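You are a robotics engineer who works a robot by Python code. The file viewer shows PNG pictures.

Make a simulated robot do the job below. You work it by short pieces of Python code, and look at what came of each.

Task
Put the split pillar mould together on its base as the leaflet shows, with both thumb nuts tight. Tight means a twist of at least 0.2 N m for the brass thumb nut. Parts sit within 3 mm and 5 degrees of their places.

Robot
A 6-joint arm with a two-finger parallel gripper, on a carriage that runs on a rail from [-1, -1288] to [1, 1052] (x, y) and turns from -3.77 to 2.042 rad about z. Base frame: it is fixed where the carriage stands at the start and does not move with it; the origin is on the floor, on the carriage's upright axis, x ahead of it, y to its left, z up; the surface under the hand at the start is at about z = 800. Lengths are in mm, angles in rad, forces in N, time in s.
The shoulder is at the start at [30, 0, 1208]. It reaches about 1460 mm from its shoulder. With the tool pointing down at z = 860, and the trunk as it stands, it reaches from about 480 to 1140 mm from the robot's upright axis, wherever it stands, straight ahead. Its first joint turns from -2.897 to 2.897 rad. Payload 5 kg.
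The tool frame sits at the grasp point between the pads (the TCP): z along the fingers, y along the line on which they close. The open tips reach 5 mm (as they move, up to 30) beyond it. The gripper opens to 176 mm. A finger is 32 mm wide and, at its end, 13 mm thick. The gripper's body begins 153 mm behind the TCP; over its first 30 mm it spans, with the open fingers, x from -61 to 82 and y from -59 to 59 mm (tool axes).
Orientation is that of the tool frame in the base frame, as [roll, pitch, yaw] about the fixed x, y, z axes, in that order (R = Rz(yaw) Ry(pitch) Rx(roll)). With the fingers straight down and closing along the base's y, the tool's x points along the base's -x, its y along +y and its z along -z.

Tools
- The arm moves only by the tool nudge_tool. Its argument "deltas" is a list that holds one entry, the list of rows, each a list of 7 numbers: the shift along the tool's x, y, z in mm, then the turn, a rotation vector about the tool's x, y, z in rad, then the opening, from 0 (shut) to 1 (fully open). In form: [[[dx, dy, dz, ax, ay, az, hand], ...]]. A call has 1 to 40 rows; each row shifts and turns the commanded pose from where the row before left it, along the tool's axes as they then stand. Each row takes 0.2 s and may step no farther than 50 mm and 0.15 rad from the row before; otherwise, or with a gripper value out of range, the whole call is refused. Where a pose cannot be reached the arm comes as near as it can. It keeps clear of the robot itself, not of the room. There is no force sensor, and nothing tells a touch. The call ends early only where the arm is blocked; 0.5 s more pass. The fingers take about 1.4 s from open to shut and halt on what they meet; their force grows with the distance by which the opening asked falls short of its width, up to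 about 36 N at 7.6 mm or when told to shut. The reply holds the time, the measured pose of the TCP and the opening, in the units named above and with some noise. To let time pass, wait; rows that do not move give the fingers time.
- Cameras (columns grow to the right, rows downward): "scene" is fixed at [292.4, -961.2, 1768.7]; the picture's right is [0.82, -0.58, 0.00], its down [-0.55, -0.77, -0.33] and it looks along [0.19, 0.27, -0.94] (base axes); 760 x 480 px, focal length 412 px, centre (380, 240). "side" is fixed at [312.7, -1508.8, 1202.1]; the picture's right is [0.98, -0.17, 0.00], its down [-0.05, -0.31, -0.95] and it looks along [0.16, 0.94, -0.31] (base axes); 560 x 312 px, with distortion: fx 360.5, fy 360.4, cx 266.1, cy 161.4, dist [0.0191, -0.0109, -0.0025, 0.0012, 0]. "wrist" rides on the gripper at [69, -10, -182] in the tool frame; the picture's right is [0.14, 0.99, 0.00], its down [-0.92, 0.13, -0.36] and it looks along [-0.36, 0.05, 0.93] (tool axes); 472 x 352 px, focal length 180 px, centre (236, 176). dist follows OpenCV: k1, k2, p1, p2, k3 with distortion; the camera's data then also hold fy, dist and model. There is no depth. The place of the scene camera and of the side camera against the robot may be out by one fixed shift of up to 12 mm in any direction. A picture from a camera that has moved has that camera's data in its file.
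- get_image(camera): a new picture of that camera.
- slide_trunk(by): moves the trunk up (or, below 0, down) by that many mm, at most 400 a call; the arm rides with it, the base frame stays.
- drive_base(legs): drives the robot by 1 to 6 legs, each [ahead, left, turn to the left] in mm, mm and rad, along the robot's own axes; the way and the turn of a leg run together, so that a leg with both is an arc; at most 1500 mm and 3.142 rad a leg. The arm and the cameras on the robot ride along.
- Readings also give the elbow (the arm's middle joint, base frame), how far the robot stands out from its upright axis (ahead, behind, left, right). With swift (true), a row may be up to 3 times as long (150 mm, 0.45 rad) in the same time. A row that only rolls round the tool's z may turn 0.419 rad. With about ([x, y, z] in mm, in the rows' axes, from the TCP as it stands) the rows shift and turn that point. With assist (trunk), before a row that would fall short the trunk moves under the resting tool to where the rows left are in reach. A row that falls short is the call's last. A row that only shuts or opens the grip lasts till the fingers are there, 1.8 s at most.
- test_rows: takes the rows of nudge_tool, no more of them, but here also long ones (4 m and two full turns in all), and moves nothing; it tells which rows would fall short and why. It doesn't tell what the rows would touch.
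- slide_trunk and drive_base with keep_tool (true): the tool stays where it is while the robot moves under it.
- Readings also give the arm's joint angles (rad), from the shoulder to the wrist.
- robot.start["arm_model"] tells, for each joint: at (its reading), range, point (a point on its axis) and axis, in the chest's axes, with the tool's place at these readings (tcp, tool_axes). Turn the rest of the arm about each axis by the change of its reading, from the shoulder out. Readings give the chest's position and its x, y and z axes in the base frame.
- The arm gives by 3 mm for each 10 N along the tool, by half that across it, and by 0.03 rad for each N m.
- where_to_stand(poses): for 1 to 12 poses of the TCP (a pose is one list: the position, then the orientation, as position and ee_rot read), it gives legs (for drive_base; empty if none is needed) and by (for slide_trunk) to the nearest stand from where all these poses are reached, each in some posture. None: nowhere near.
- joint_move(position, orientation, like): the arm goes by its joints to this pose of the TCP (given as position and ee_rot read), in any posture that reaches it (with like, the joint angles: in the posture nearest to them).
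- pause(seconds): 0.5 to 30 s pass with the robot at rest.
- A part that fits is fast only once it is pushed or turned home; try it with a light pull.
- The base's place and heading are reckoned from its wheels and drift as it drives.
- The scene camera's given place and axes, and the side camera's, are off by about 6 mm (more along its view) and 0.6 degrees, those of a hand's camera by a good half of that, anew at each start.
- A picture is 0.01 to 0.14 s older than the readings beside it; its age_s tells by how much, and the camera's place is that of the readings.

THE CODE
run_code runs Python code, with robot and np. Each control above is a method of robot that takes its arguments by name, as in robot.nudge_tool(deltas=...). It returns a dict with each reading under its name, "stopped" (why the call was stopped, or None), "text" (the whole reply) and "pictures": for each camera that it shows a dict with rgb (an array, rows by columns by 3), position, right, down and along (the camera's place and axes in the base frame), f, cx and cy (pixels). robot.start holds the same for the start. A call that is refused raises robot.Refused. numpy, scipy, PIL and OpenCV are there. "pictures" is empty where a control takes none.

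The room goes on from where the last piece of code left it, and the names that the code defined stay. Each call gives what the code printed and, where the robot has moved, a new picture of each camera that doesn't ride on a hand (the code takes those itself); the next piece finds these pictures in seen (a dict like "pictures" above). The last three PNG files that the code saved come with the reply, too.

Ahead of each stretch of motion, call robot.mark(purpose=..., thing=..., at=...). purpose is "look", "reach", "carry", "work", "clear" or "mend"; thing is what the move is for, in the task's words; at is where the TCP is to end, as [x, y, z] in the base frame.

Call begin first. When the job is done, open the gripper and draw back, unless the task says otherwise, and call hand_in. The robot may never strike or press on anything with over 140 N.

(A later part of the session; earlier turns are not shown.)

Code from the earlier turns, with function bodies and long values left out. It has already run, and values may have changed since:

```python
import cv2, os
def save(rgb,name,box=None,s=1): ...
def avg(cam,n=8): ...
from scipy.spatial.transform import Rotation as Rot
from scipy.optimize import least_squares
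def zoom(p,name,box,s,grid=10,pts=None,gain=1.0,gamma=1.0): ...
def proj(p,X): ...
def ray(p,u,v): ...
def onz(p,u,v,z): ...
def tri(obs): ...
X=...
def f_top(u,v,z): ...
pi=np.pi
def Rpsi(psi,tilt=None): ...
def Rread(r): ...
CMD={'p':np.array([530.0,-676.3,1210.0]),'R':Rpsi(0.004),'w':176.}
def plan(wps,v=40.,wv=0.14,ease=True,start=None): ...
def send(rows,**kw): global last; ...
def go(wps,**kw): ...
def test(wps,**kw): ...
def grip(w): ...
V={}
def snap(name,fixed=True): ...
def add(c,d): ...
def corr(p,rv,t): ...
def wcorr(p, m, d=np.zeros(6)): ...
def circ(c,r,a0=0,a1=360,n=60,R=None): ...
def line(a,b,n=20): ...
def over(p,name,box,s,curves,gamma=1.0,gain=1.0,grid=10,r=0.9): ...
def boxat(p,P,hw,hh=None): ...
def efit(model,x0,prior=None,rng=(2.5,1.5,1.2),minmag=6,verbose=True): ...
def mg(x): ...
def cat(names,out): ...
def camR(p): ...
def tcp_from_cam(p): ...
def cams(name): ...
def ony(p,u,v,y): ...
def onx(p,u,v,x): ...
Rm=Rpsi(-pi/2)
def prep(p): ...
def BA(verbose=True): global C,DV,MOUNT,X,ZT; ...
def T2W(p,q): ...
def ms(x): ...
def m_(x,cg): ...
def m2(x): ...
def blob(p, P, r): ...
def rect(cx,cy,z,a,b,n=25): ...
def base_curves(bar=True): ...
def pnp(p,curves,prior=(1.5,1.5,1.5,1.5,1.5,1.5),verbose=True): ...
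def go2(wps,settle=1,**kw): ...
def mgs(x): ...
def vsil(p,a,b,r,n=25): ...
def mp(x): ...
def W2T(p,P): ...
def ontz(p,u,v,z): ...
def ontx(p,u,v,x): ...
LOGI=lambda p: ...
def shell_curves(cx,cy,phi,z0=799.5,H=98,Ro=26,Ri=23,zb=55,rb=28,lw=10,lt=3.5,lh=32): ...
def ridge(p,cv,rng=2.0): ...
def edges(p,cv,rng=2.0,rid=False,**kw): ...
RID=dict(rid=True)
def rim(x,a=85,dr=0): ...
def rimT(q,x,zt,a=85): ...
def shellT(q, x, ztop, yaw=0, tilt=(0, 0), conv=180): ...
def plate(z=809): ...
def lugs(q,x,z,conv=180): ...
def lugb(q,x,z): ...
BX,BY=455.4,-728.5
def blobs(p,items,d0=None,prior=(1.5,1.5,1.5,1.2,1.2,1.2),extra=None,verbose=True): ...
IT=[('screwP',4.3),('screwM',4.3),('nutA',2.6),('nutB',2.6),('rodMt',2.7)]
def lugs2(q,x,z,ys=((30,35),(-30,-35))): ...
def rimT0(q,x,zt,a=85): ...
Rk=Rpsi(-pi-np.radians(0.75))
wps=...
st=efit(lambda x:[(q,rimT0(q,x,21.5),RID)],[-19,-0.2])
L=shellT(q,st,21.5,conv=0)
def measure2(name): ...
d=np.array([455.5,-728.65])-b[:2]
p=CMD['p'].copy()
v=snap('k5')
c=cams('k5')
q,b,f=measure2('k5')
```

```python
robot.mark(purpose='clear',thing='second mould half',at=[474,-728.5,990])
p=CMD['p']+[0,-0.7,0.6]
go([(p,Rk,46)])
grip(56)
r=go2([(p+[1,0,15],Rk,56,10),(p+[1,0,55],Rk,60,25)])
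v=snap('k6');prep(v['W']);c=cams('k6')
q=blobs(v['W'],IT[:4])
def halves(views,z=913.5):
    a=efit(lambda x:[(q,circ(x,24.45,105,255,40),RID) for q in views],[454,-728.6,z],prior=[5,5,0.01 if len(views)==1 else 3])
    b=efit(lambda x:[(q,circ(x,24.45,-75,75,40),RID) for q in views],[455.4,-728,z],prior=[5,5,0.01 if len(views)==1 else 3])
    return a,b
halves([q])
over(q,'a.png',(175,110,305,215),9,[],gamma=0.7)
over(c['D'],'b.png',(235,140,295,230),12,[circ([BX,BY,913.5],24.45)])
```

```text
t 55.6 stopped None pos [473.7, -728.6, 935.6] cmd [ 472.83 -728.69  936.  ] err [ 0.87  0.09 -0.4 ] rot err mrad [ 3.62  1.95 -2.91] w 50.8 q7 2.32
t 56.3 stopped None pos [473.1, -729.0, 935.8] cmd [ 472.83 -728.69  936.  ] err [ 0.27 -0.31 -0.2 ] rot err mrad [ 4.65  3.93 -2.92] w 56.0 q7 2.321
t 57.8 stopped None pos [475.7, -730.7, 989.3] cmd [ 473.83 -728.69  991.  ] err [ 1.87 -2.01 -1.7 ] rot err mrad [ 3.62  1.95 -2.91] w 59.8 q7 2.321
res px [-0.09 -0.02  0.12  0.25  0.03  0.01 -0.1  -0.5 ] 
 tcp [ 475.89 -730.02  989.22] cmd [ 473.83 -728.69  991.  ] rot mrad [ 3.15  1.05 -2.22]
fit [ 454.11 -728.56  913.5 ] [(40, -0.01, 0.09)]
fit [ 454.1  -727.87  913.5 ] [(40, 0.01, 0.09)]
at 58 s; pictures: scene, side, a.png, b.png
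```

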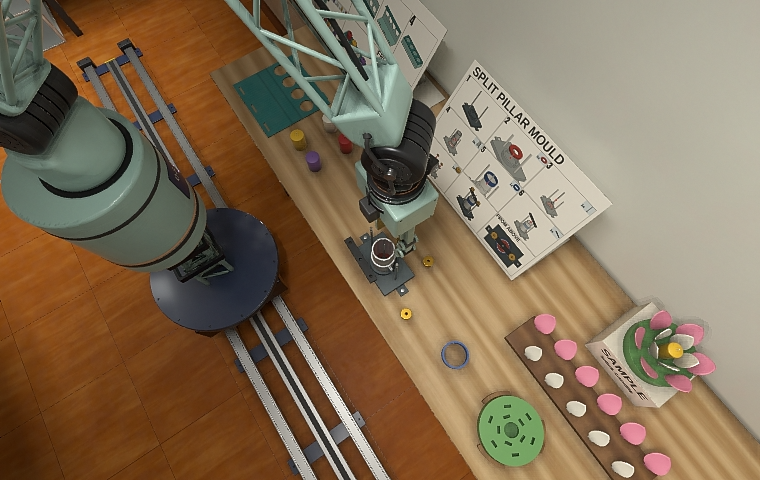

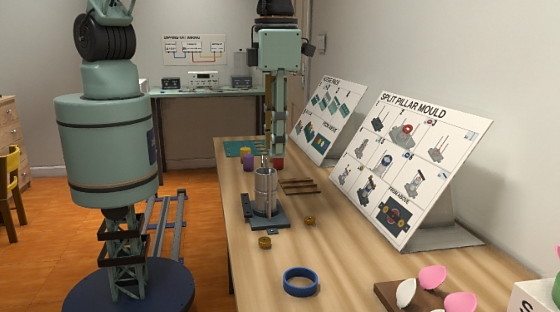

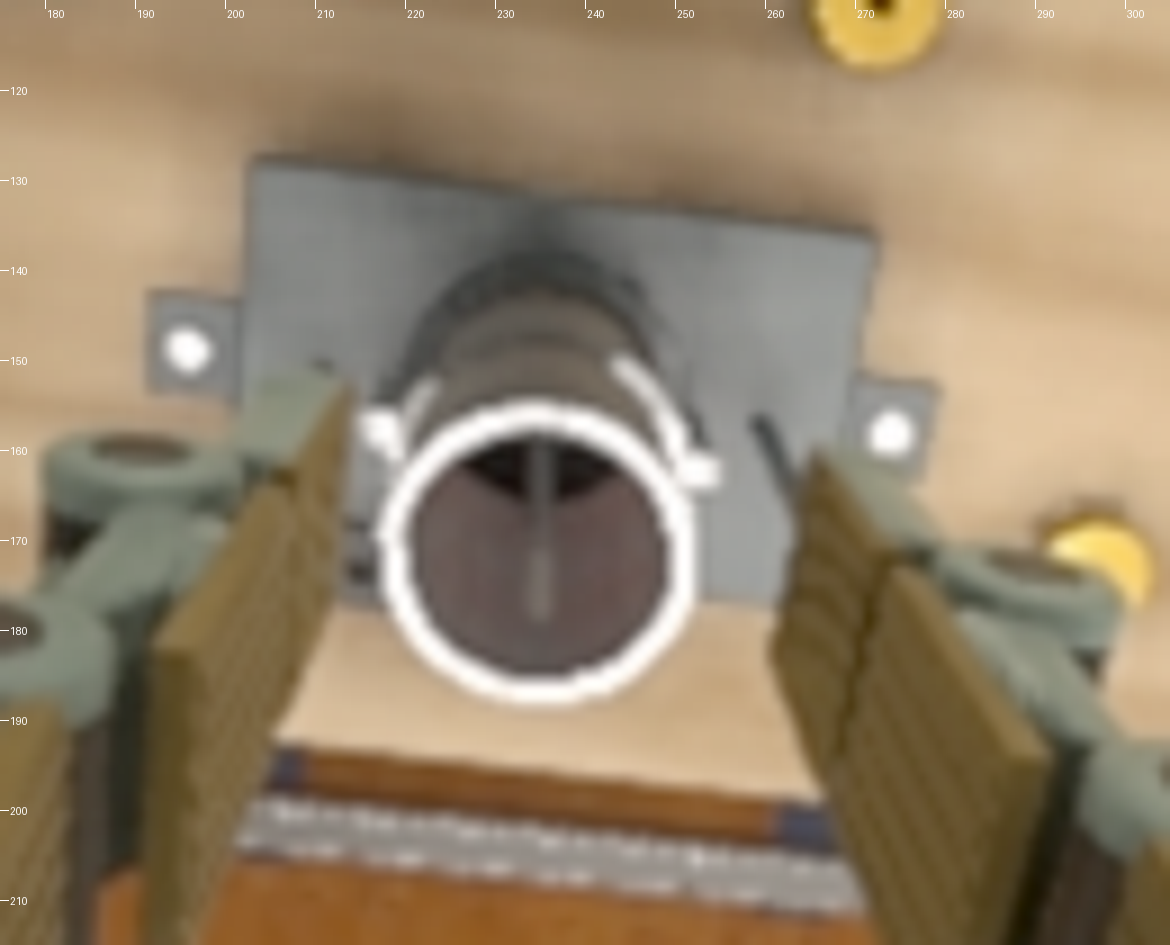

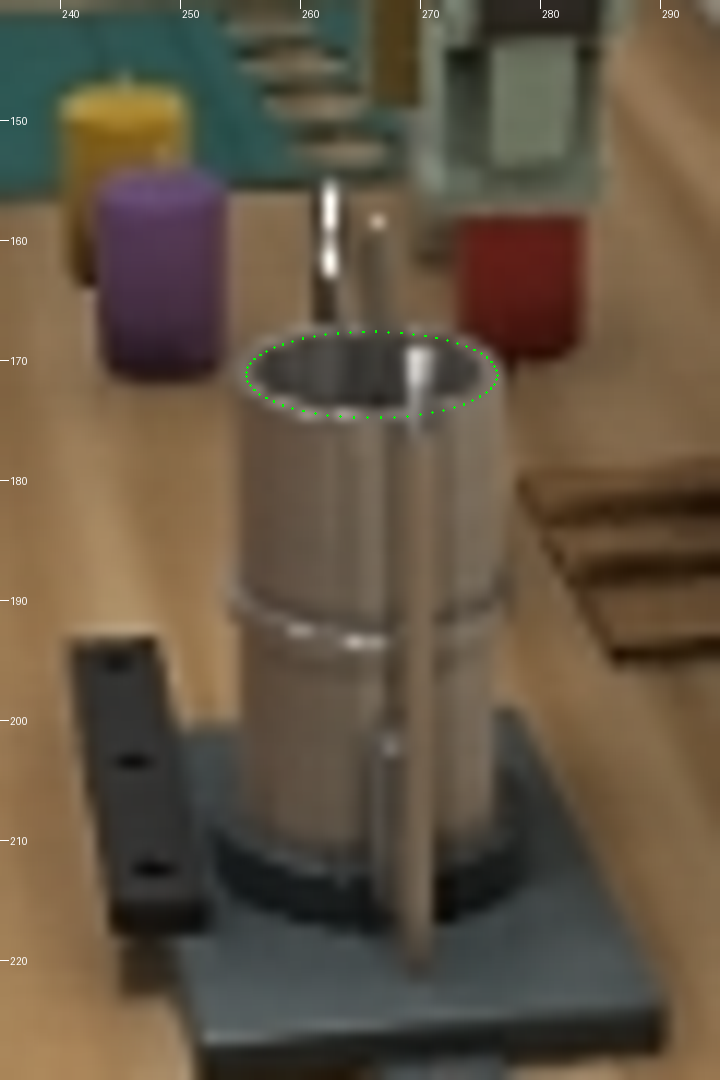

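```python
C['k6']=q
C['k1']=wcorr(V['k1']['W'],MOUNT,V['k1']['W']['d0'])
C['p6']=pnp(V['p6']['W'],base_curves()[:1]+base_curves()[3:],verbose=False)
BL=dict(chan=[-1,0,1])
def mc(x):
    c=x[:3];b=np.array([x[0],x[1],x[5]])
    return [(C['S'],circ(c,x[3],-40,140,30),BL),(C['S'],circ(c,x[4],130,300,30),BL),
      (C['D'],circ(c,x[3],10,150,30),BL),(C['D'],circ(b,x[3],200,330,30),BL),(C['D'],circ(c,x[4],220,300,20),BL),(C['D'],circ(b,x[4],50,110,20),BL),
      (C['g4'],circ(c,x[3],200,340,20),BL),(C['g4'],circ(b,x[3],30,150,20),BL),(C['p6'],circ(c,x[3],200,340,20),BL),(C['p6'],circ(b,x[3],30,150,20),BL)]
xc=efit(mc,[467.7,-999.4,817,31,27,799])
cv=[circ(xc[:3],xc[3]),circ(xc[:3],xc[4]),circ([xc[0],xc[1],xc[5]],xc[3]),circ([xc[0],xc[1],xc[5]],xc[4])]
over(C['D'],'t1.png',(278,258,324,304),15,cv,gain=1.3);over(C['S'],'t2.png',(432,332,478,378),15,cv,gain=1.3);cat(['t1.png','t2.png'],'a.png')
over(C['g4'],'t1.png',(200,258,246,304),15,cv,gain=1.1);over(C['k1'],'t2.png',(206,230,252,276),15,cv,gain=1.1);cat(['t1.png','t2.png'],'b.png')
```

```text
fit [  467.68 -1001.61   817.64    28.67    27.53   797.51] [(24, -0.04, 0.58), (27, 0.21, 0.67), (30, 0.13, 0.21), (30, 0.06, 0.12), (20, -0.11, 0.21), (20, 0.04, 0.12), (20, -0.43, 0.19), (20, 0.04, 0.1), (20, 0.02, 0.22), (20, -0.34, 0.29)]
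at 58 s; pictures: a.png, b.png
```

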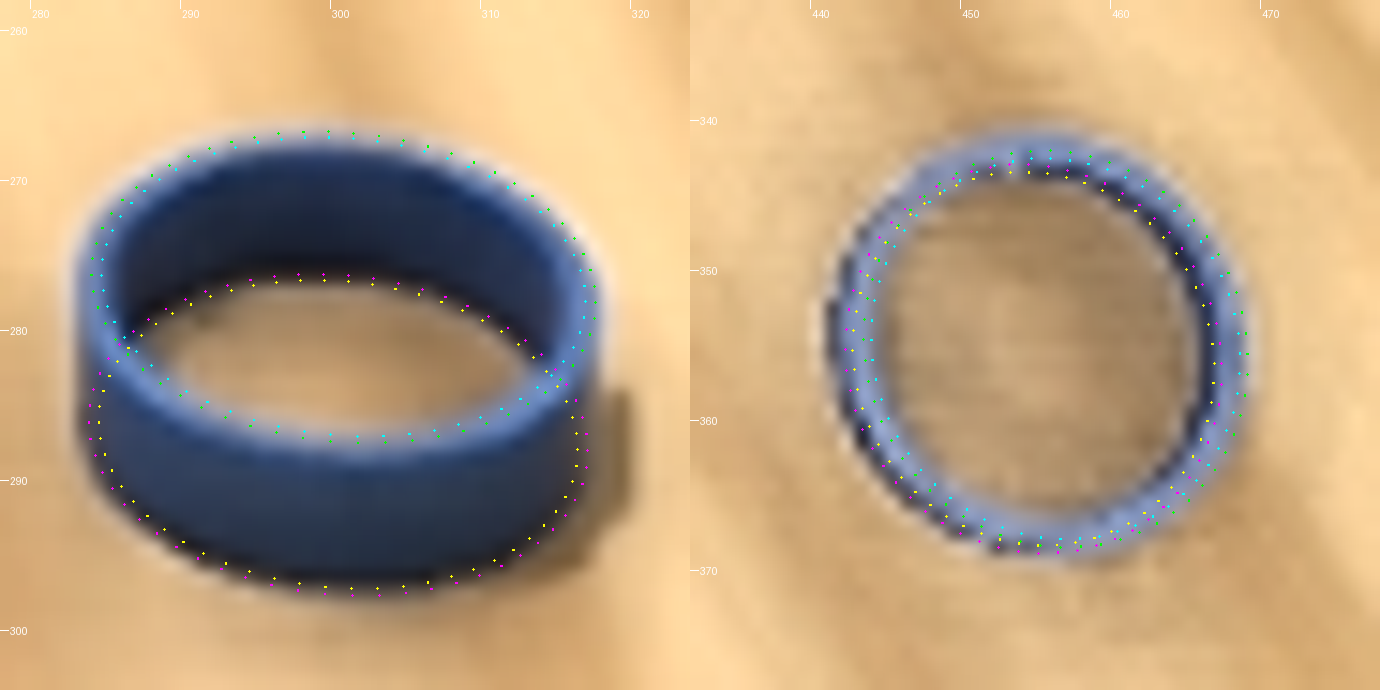

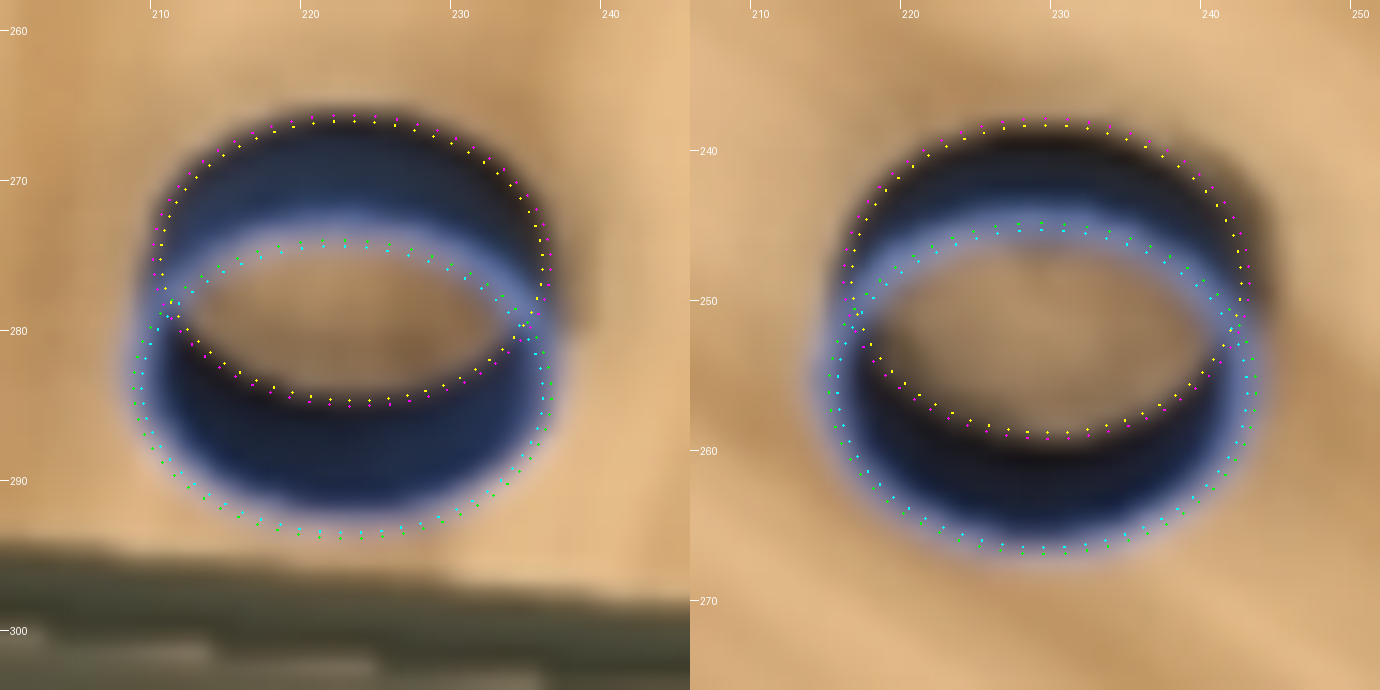

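```python
Gc=np.array([467.0,-999.5,833.5])
wps=[([472,-800,990],Rpsi(-2.6),68),([468,-960,920],Rpsi(-1.7),76),(Gc+[0,2,45],Rm,76,28),(Gc,Rm,76,16)]
test(wps)
robot.mark(purpose='reach',thing='blue collar',at=list(Gc))
r=go2(wps,v=38)
v=snap('c1');prep(v['W']);c=cams('c1')
q=wcorr(v['W'],MOUNT,v['W']['d0'])
xcc=efit(lambda x:[(q,circ([x[0],x[1],818],x[2]),RID)],[467.6,-1000.5,28.6])
print('in tool',W2T(q,[*xcc[:2],818]))
over(q,'a.png',(190,115,290,215),11,[circ([*xcc[:2],818],xcc[2])],gamma=0.8)
over(c['D'],'b.png',(265,235,335,305),14,[circ([*xcc[:2],818],xcc[2])])
```

```text
every row is in reach
t 61.7 stopped None pos [467.4, -1000.9, 832.6] cmd [ 467.  -999.5  833.5] err [ 0.4 -1.4 -0.9] rot err mrad [ 1.   -1.59 -0.8 ] w 75.9 q7 0.518
fit [  467.09 -1001.25    29.31] [(29, -0.06, 0.36)]
in tool [[-0.46 -0.74 14.47]]
at 62 s; pictures: scene, side, a.png, b.png
```

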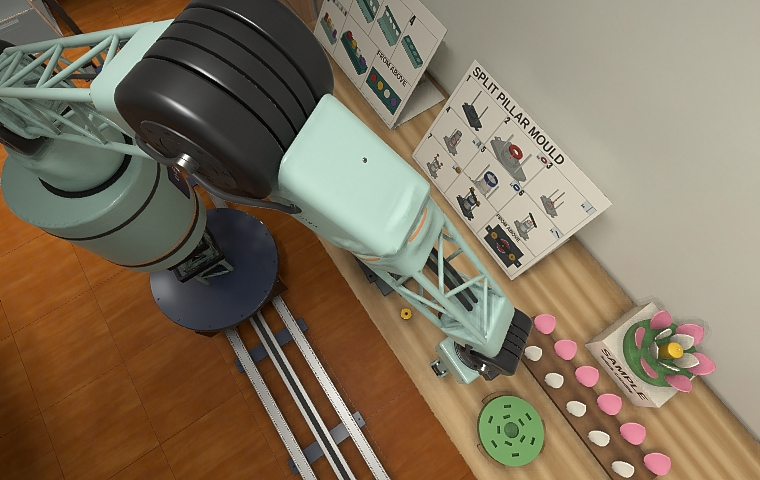

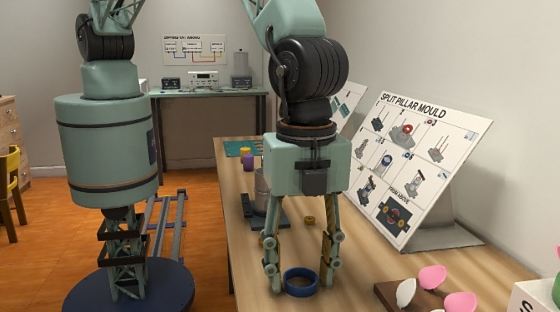

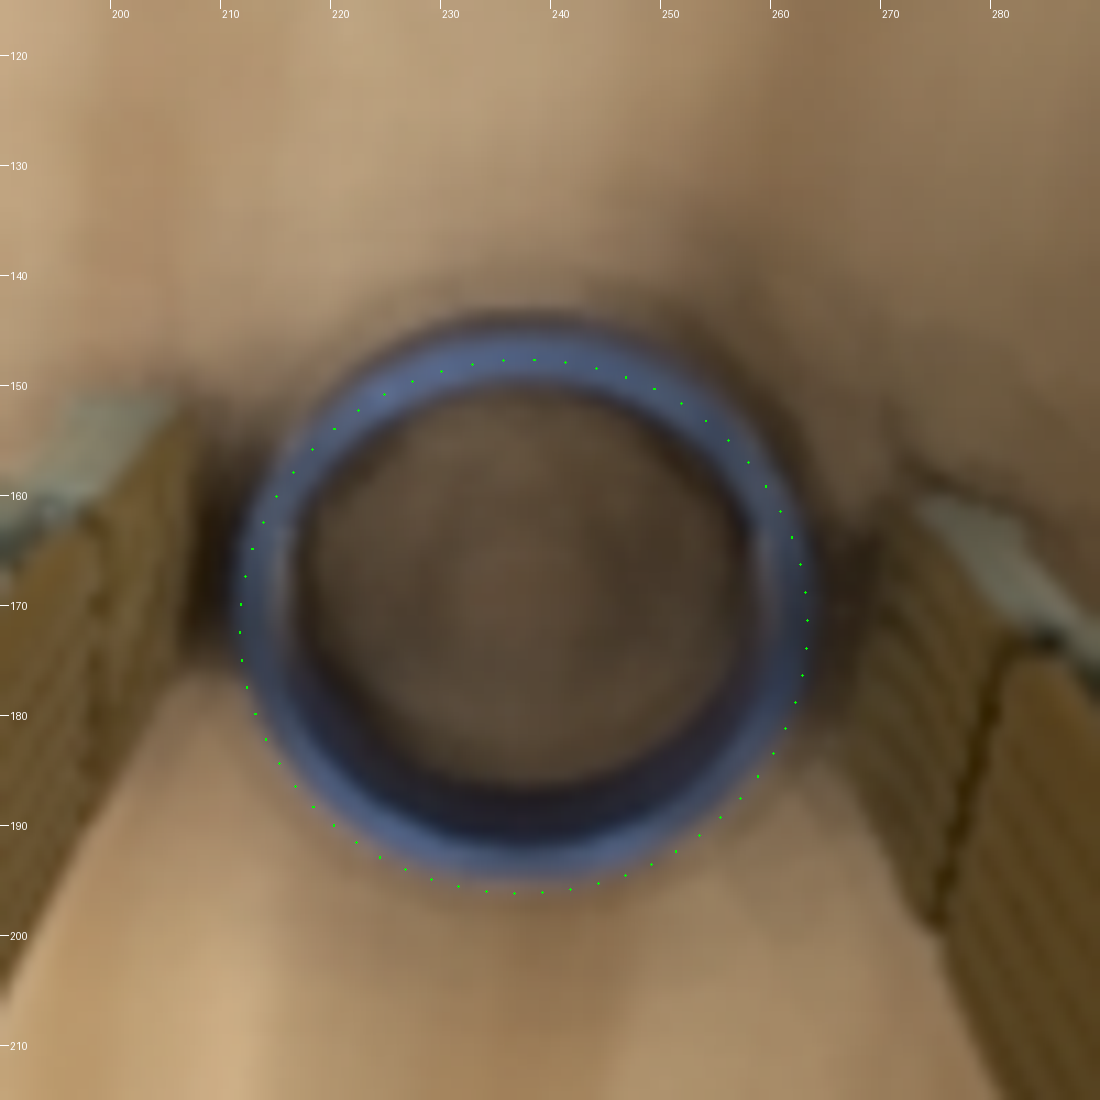

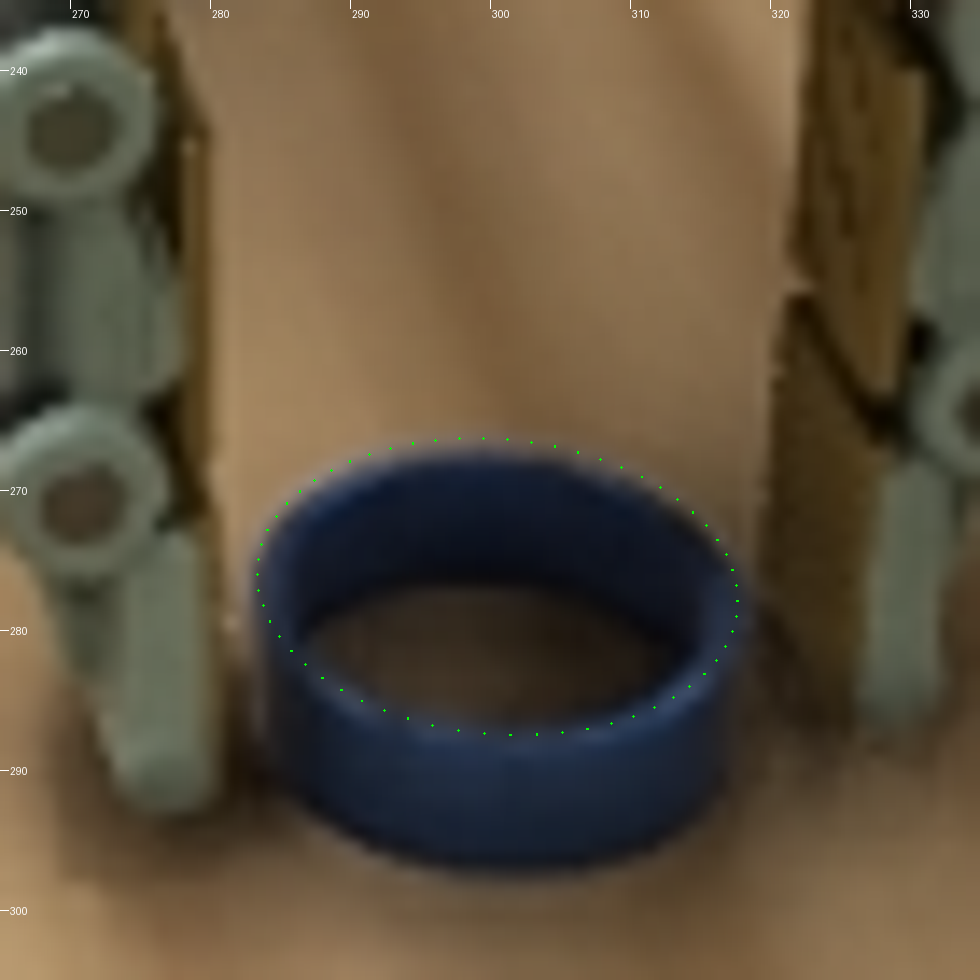

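```python
grip(54)
p=CMD['p'].copy()
robot.mark(purpose='carry',thing='blue collar',at=[460,-930,960])
r=go2([(p+[0,0,30],Rm,54,22),([462,-940,955],Rm,54)],v=38)
v=snap('c2');prep(v['W']);c=cams('c2')
q=wcorr(v['W'],MOUNT,v['W']['d0'])
def colT(q,x,zt=15.0):
    # x: centre x,y, outer r, inner r, height
    t=[x[0],x[1],zt];b=[x[0],x[1],zt+x[4]]
    return [(q,T2W(q,circ(t,x[2],125,235,40)),BL),(q,T2W(q,circ(t,x[3],-65,65,40)),BL),(q,T2W(q,circ(b,x[3],120,240,40)),BL),(q,T2W(q,circ(t,x[3],120,240,40)),dict(chan=[0.3,0.3,0.4])),(q,T2W(q,circ(b,x[2],-30,30,20)),BL)]
ct=efit(lambda x:colT(q,x),[1,-0.3,30.5,26.5,20],prior=[3,3,1,1,1])
over(q,'a.png',(190,115,290,215),11,[m[1] for m in colT(q,ct)],gamma=0.8)
cv=[T2W(q,circ([ct[0],ct[1],z],r_)) for z,r_ in [(15,30.5),(15,26.5),(35,30.5)]]
over(c['D'],'b.png',boxat(c['D'],T2W(q,[0,0,10])[0],35),14,cv,gain=1.2)
```

```text
t 62.7 stopped None pos [467.4, -1000.9, 832.5] cmd [ 467.  -999.5  833.5] err [ 0.4 -1.4 -1. ] rot err mrad [ 1.   -1.59 -0.8 ] w 59.7 q7 0.518
t 64.5 stopped None pos [462.0, -939.7, 954.5] cmd [ 462. -940.  955.] err [ 0.   0.3 -0.5] rot err mrad [ 3.   -1.59 -0.8 ] w 59.7 q7 0.55
fit [-0.52 -0.11 27.86 27.76 23.26] [(40, -0.01, 0.14), (39, 0.2, 0.34), (40, 0.01, 0.11), (40, -0.09, 0.18), (8, -0.93, 0.21)]
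at 64 s; pictures: scene, side, a.png, b.png
```

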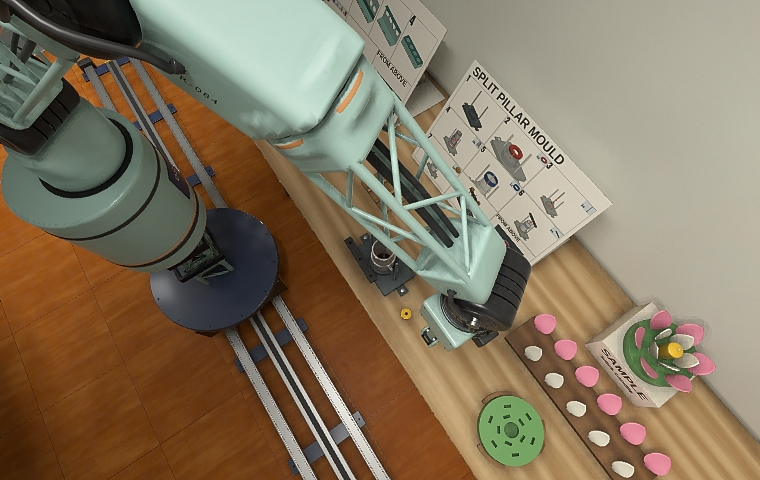

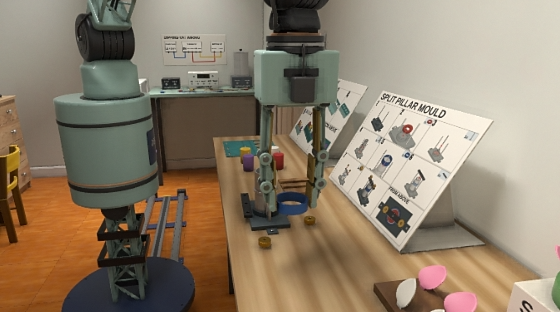

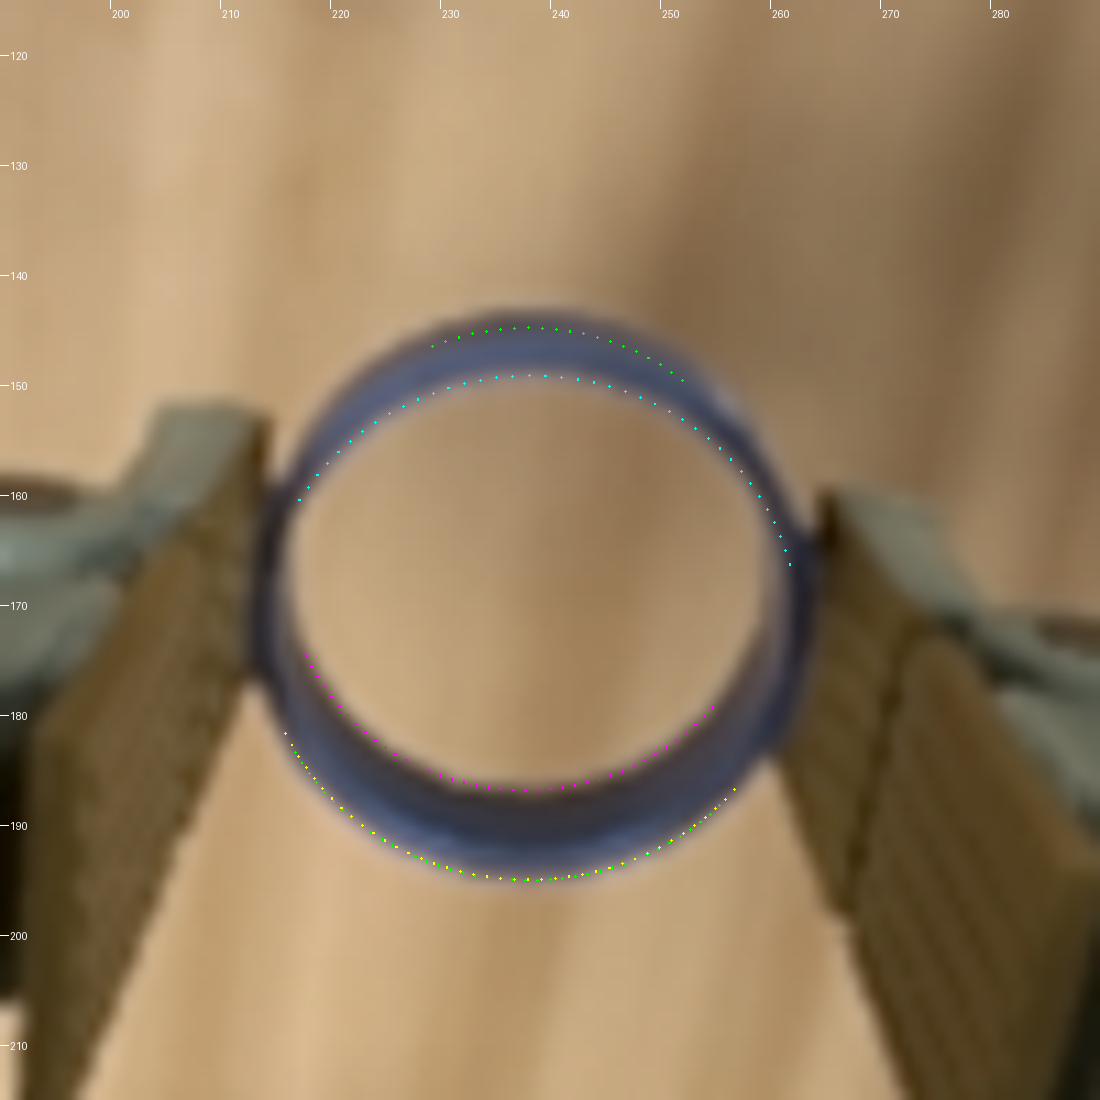

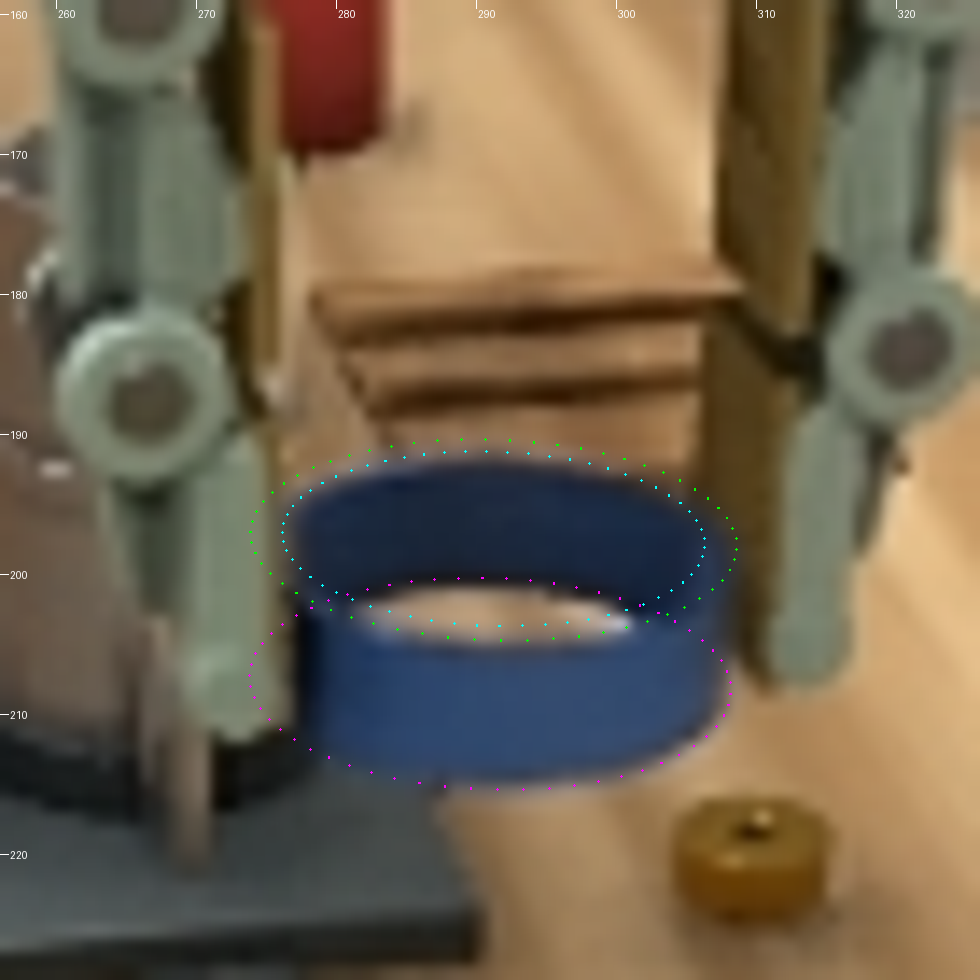

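```python
LUM=dict(chan=[0.5,0.4,0.1])
def colT(q,x):
    # x: centre x,y, top z, bias, height
    t=[x[0],x[1],x[2]];b=[x[0],x[1],x[2]+x[4]]
    return [(q,T2W(q,circ(t,29.8-x[3],125,235,40)),LUM),(q,T2W(q,circ(t,26.8+x[3],-60,60,40)),LUM),(q,T2W(q,circ(b,26.8+x[3],120,240,40)),LUM),(q,T2W(q,circ(b,29.8-x[3],-30,30,20)),LUM)]
cD=c['D']
def colD(x):
    t=[x[0],x[1],x[2]];b=[x[0],x[1],x[2]+x[4]]
    return [(cD,T2W(q,circ(b,29.8-x[3],130,230,30)),LUM),(cD,T2W(q,circ(b,26.8+x[3],-45,15,20)),LUM),(cD,T2W(q,circ(t,26.8+x[3],150,210,20)),LUM)]
ct=efit(lambda x:colT(q,x),[1,-0.3,15,0.5,20],prior=[3,3,0.5,1,0.5])
efit(lambda x:colT(q,x)+colD(x),ct,prior=[3,3,3,1,3])
CB=np.array([ct[0],ct[1],ct[2]+ct[4]])   # collar's lower centre in the tool
def pose_for(P,R,off): return np.asarray(P,float)-R@off
TH=np.radians(5.5)
Rt=Rpsi(-pi/2,[-TH,0,0])     # +y side low
print('low side check',(Rt@[26.8,0,0]))
tube=np.array([454.1,-728.2,913.5])
H0=pose_for(tube+[-0.6,1.6,8.5],Rt,CB);print(H0)
wps=[([458,-860,1000],Rm,54),([454,-765,1005],Rpsi(-pi/2,[-TH*0.6,0,0]),54,30),(H0+[0,0,42],Rt,54,20),(H0,Rt,54,11)]
test(wps)
robot.mark(purpose='carry',thing='blue collar',at=list(H0))
r=go2(wps,v=38)
v=snap('c3');prep(v['W']);c=cams('c3')
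q=wcorr(v['W'],MOUNT,v['W']['d0'])
over(q,'a.png',(180,60,300,250),6,[circ(X[k],3,n=12) for k in ['screwP','screwM','nutA','nutB','rodMt','rodPt','barP']],gamma=0.8)
zoom(c['D'],'b.png',(235,140,295,200),16,gain=1.2)
```

```text
fit [ 0.07 -0.06 18.02  0.07 17.2 ] [(40, 0.02, 0.09), (40, 0.01, 0.09), (40, -0.02, 0.1), (20, -0.03, 0.13)]
fit [ 0.13 -0.05 17.59  0.14 17.78] [(40, 0.08, 0.09), (40, 0.06, 0.09), (40, -0.04, 0.1), (20, -0.03, 0.12), (26, -0.13, 0.23), (18, -0.15, 0.26), (20, 0.17, 0.31)]
low side check [-0.   26.68 -2.57]
[ 453.56 -723.3   957.06]
every row is in reach
t 67.3 stopped None pos [454.1, -724.5, 957.8] cmd [ 453.56 -723.3   957.06] err [ 0.54 -1.2   0.74] rot err mrad [-1.01 -1.58 -1.64] w 59.7 q7 0.958
at 67 s; pictures: scene, side, a.png, b.png
```

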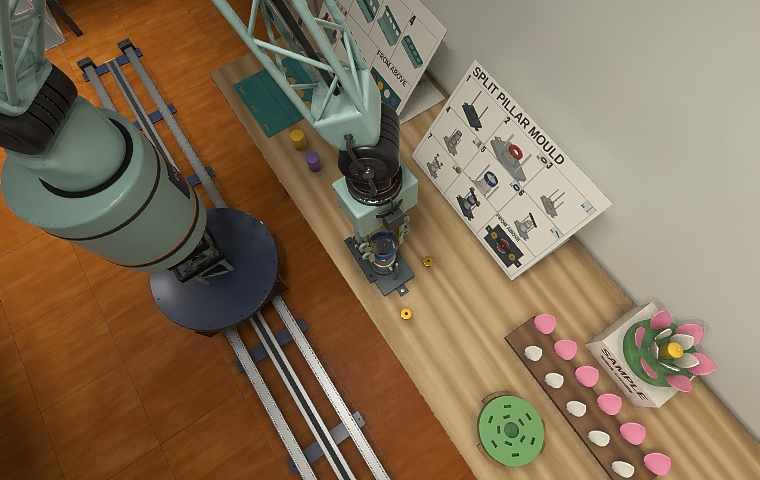

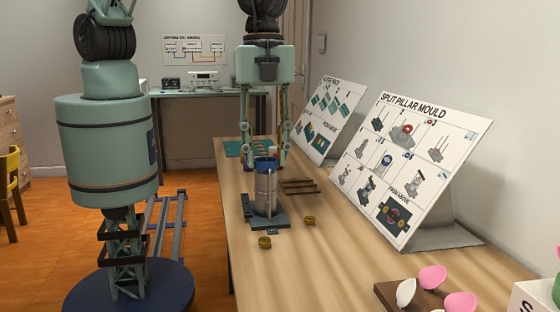

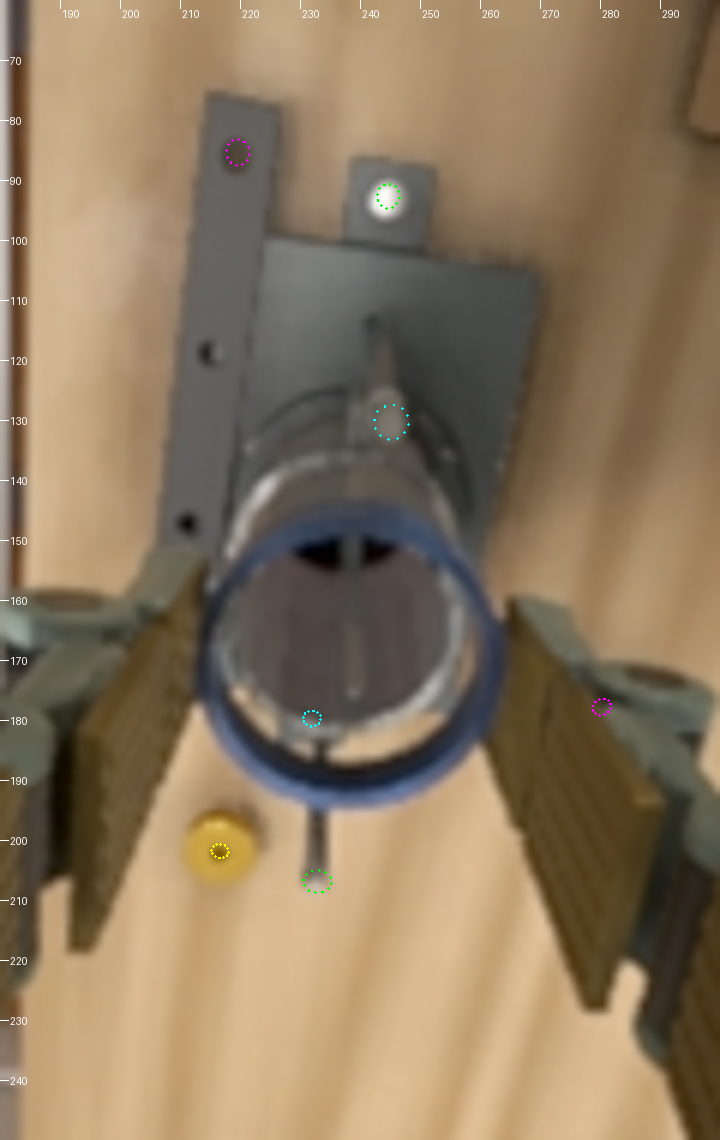

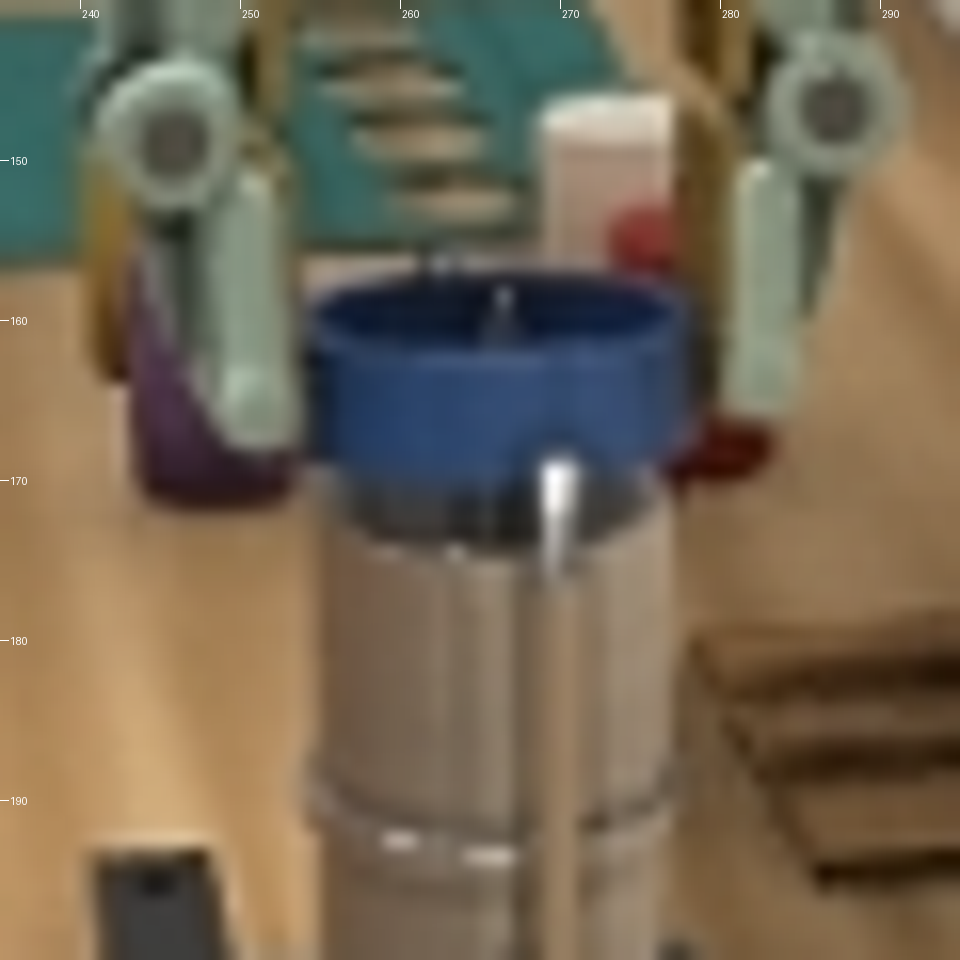

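```python
CB=np.array([0.1,-0.05,35.3])
IC=[('screwP',4.3),('nutB',2.6),('barP',3.8),('barM',3.4),('rodMt',2.7)]
q=blobs(v['W'],IC)
print('collar low centre',T2W(q,CB))
tb=efit(lambda x:[(q,circ([x[0],x[1],913.5],24.45,185,255,30),RID),(q,circ([x[0],x[1],913.5],24.45,-70,25,30),RID)],tube[:2])
tb2=efit(lambda x:[(q,circ([x[0],x[1],913.5],x[2],180,385,60),dict(chan=[0.3,0.3,0.4],sign=0))],[*tube[:2],22.7],prior=[2,2,0.2],rng=(1,1))
over(q,'a.png',(205,135,272,200),16,[circ([*tb,913.5],24.45),T2W(q,circ(CB,26.8))],gamma=0.8)
```

```text
res px [-0.11 -0.12 -0.03 -0.53  0.02 -0.02  0.19  0.01  0.    1.28] 
 tcp [ 455.43 -723.68  960.33] cmd [ 453.56 -723.3   957.06] rot mrad [ 1.64 -2.41 -1.43]
collar low centre [[ 455.46 -726.91  925.17]]
fit [ 454.83 -729.89] [(6, 0.3, 0.25), (26, 0.02, 0.26)]
fit [ 453.96 -728.65   23.78] [(49, -0.08, 0.34)]
at 67 s; pictures: a.png
```

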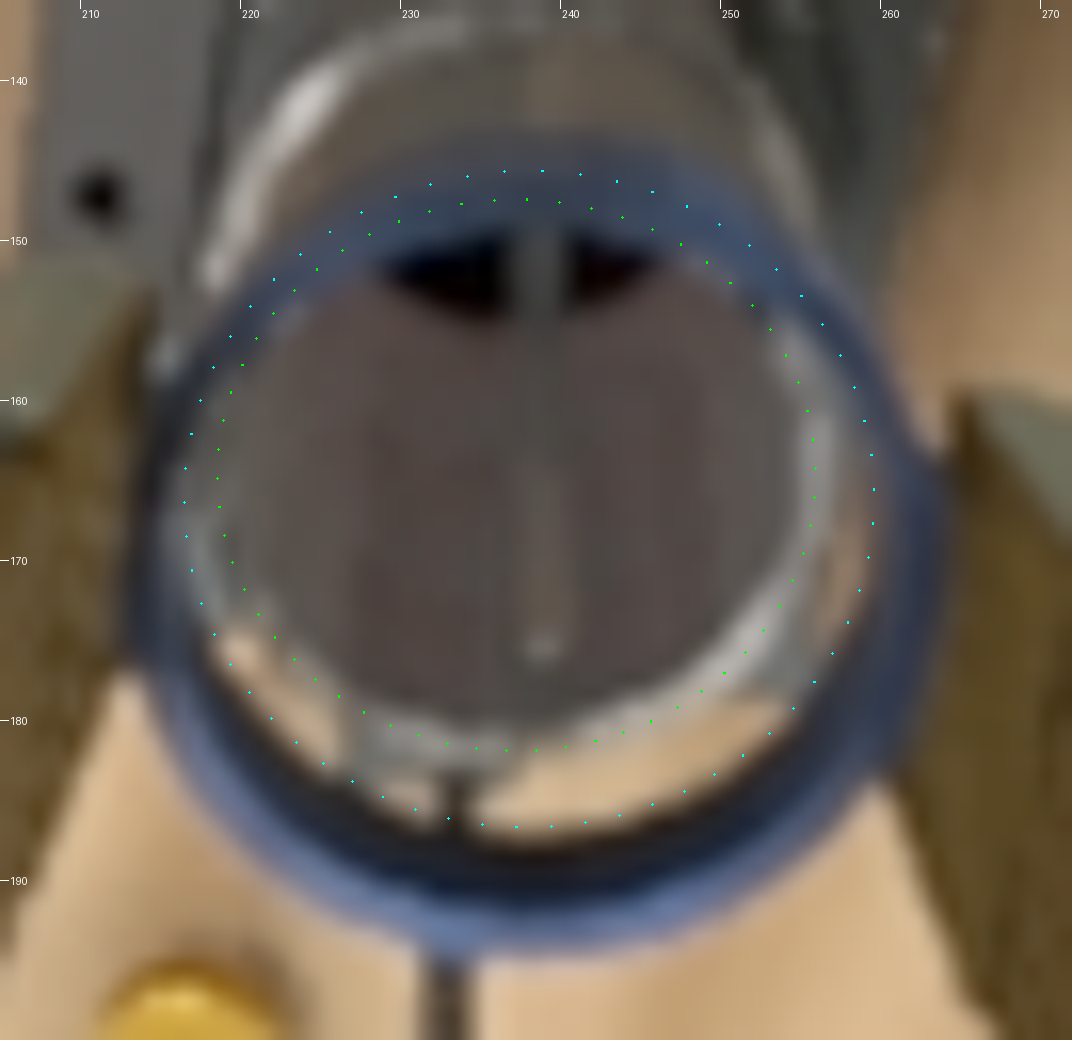

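```python
def pnp_pts(p,obs,prior=(1.5,1.5,1.5,0.8,0.8,0.8),sig=0.25,verbose=True):
    prep(p)
    def res(d):
        q=wcorr(p,MOUNT,d)
        return np.r_[np.concatenate([(proj(q,X[k])[0]-uv)/sig for k,uv in obs.items()]),(d-p['d0'])/np.array(prior)]
    s=least_squares(res,p['d0'],loss='soft_l1');q=wcorr(p,MOUNT,s.x)
    if verbose: print('res px',s.fun[:-6]*sig,'\n tcp',q['tcp'],'cmd',p['cp'],'rot mrad',Rot.from_matrix(q['R']@p['cR'].T).as_rotvec()*1000)
    return q
q=pnp_pts(v['W'],{'screwP':(244.5,93),'barP':(219.5,85.7),'barM':(211.2,147.2),'nutB':(216.5,202.2),'rodMt':(233,206.7),'rodPt':(245.2,130.2),'cPP':(270.2,105.7)})
print('collar low centre',T2W(q,CB))
tb2=efit(lambda x:[(q,circ([x[0],x[1],913.5],x[2],205,390,60),dict(chan=[0.3,0.3,0.4],sign=sg)) for sg in [-1]],[*tube[:2],22.7],prior=[2,2,0.2],rng=(1.5,1,1),minmag=4)
tb3=efit(lambda x:[(q,circ([x[0],x[1],913.5],x[2],205,390,60),dict(chan=[0.3,0.3,0.4],sign=sg)) for sg in [1]],[*tube[:2],22.7],prior=[2,2,0.2],rng=(1.5,1,1),minmag=4)
print('pin tip',onz(q,238.8,175.5,941))
over(q,'a.png',(205,135,272,200),16,[circ([*tube[:2],913.5],23),T2W(q,circ(CB,26.8)),circ([*tube[:2],913.5],26)],gamma=0.8)
```

```text
res px [ 0.01  0.   -0.02 -0.01  0.2   0.01  0.05 -0.2  -0.18  0.15 -0.12  0.16  0.3  -0.63] 
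 tcp [ 455.   -724.42  958.71] cmd [ 453.56 -723.3   957.06] rot mrad [ 2.61 -3.59 -1.4 ]
collar low centre [[ 455.07 -727.62  923.55]]
fit [ 453.52 -728.76   23.53] [(54, -0.01, 0.28)]
fit [ 452.59 -726.49   22.7 ] [(7, 0.02, 0.16)]
pin tip [ 456.28 -730.54  941.  ]
at 67 s; pictures: a.png
```

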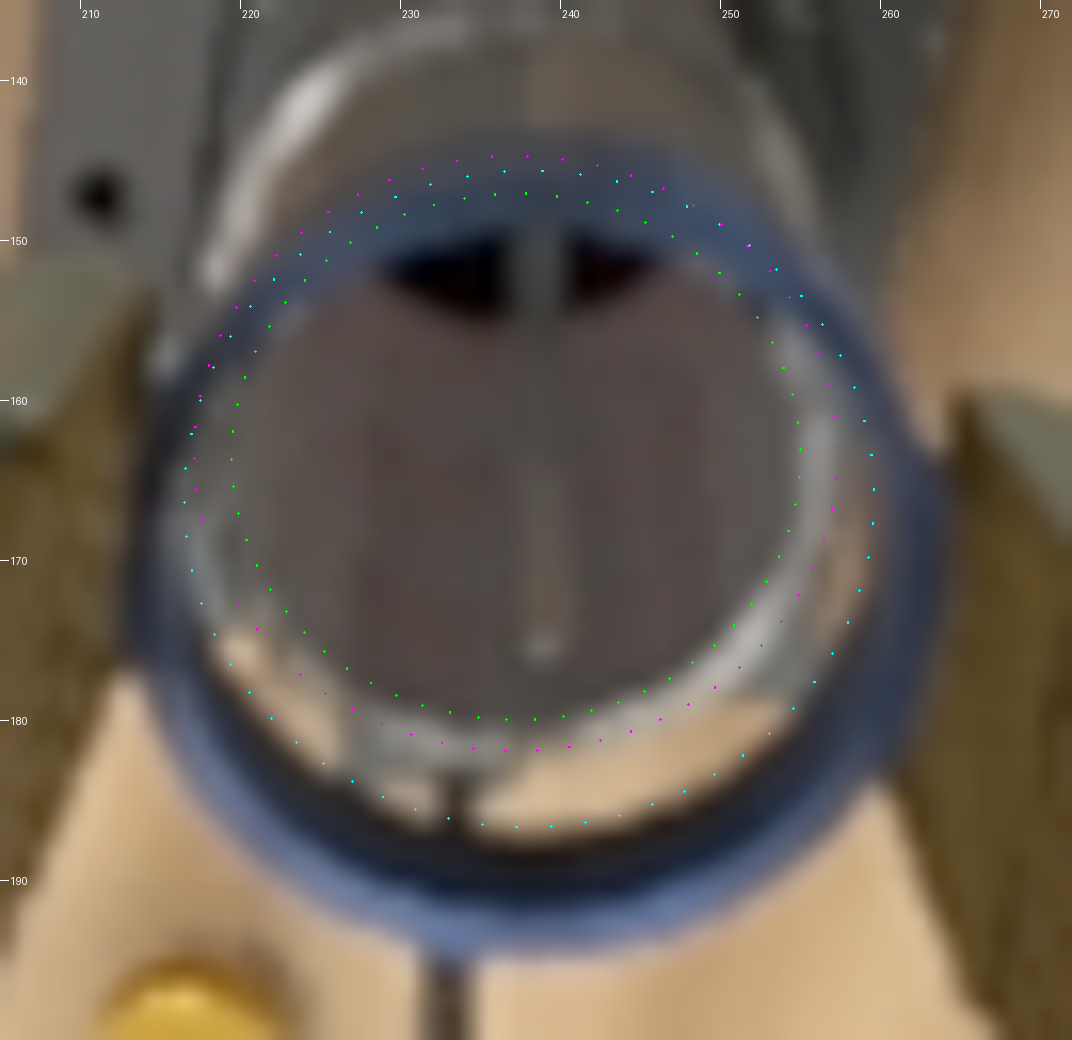

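```python
p=CMD['p']+[-1.3,0.4,-5.5]
r=go2([(CMD['p']+[-1.3,0.4,-2],Rt,54,3),(p,Rt,54,3)],ease=False)
v=snap('c4');prep(v['W']);c=cams('c4')
def track(pnew,qold,obs,hw=5):
    """carry hand-picked landmarks over from an earlier picture by patch matching"""
    prep(pnew);qn=wcorr(pnew,MOUNT,pnew['d0']);out={}
    A=cv2.resize(qold['rgb'],None,fx=8,fy=8,interpolation=cv2.INTER_CUBIC);B=cv2.resize(pnew['rgb'],None,fx=8,fy=8,interpolation=cv2.INTER_CUBIC)
    for k,uv in obs.items():
        g=proj(qn,X[k])[0];a=np.round(np.array(uv)*8).astype(int);b=np.round(g*8).astype(int);h=hw*8;s=24
        T=A[a[1]-h:a[1]+h,a[0]-h:a[0]+h];S=B[b[1]-h-s:b[1]+h+s,b[0]-h-s:b[0]+h+s]
        m=cv2.matchTemplate(S,T,cv2.TM_CCOEFF_NORMED);_,mx,_,loc=cv2.minMaxLoc(m)
        if mx>0.85: out[k]=tuple((b+np.array(loc)-s)/8)
    return out
obs3={'screwP':(244.5,93),'barP':(219.5,85.7),'barM':(211.2,147.2),'nutB':(216.5,202.2),'rodMt':(233,206.7),'rodPt':(245.2,130.2)}
qc3=q
obs=track(v['W'],qc3,obs3,4);print(list(obs))
q=pnp_pts(v['W'],obs)
print('collar low centre',T2W(q,CB))
tb2=efit(lambda x:[(q,circ([x[0],x[1],913.5],x[2],205,390,60),dict(chan=[0.3,0.3,0.4],sign=sg)) for sg in [-1]],[*tube[:2],23],prior=[2,2,0.2],rng=(1.5,1,1),minmag=4)
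over(q,'a.png',(205,135,272,200),16,[circ([*tube[:2],913.5],23),T2W(q,circ(CB,26.8)),circ([*tube[:2],913.5],26)],gamma=0.7)
zoom(c['D'],'b.png',(235,140,295,200),16,gain=1.2)
```

```text
t 68.2 stopped None pos [452.5, -723.3, 952.0] cmd [ 452.26 -722.9   951.56] err [ 0.24 -0.4   0.44] rot err mrad [ 0.99 -1.59 -3.64] w 59.7 q7 0.967
['screwP', 'barP', 'barM', 'nutB', 'rodMt', 'rodPt']
res px [ 0.29  0.    0.05 -0.25  0.07  0.05  0.05 -0.2   0.01 -0.13 -0.56  0.97] 
 tcp [ 453.05 -723.9   951.91] cmd [ 452.26 -722.9   951.56] rot mrad [ 3.41 -2.58 -3.21]
collar low centre [[ 453.08 -727.06  916.75]]
fit [ 452.56 -729.31   24.48] [(53, -0.05, 0.34)]
at 68 s; pictures: scene, side, a.png, b.png
```

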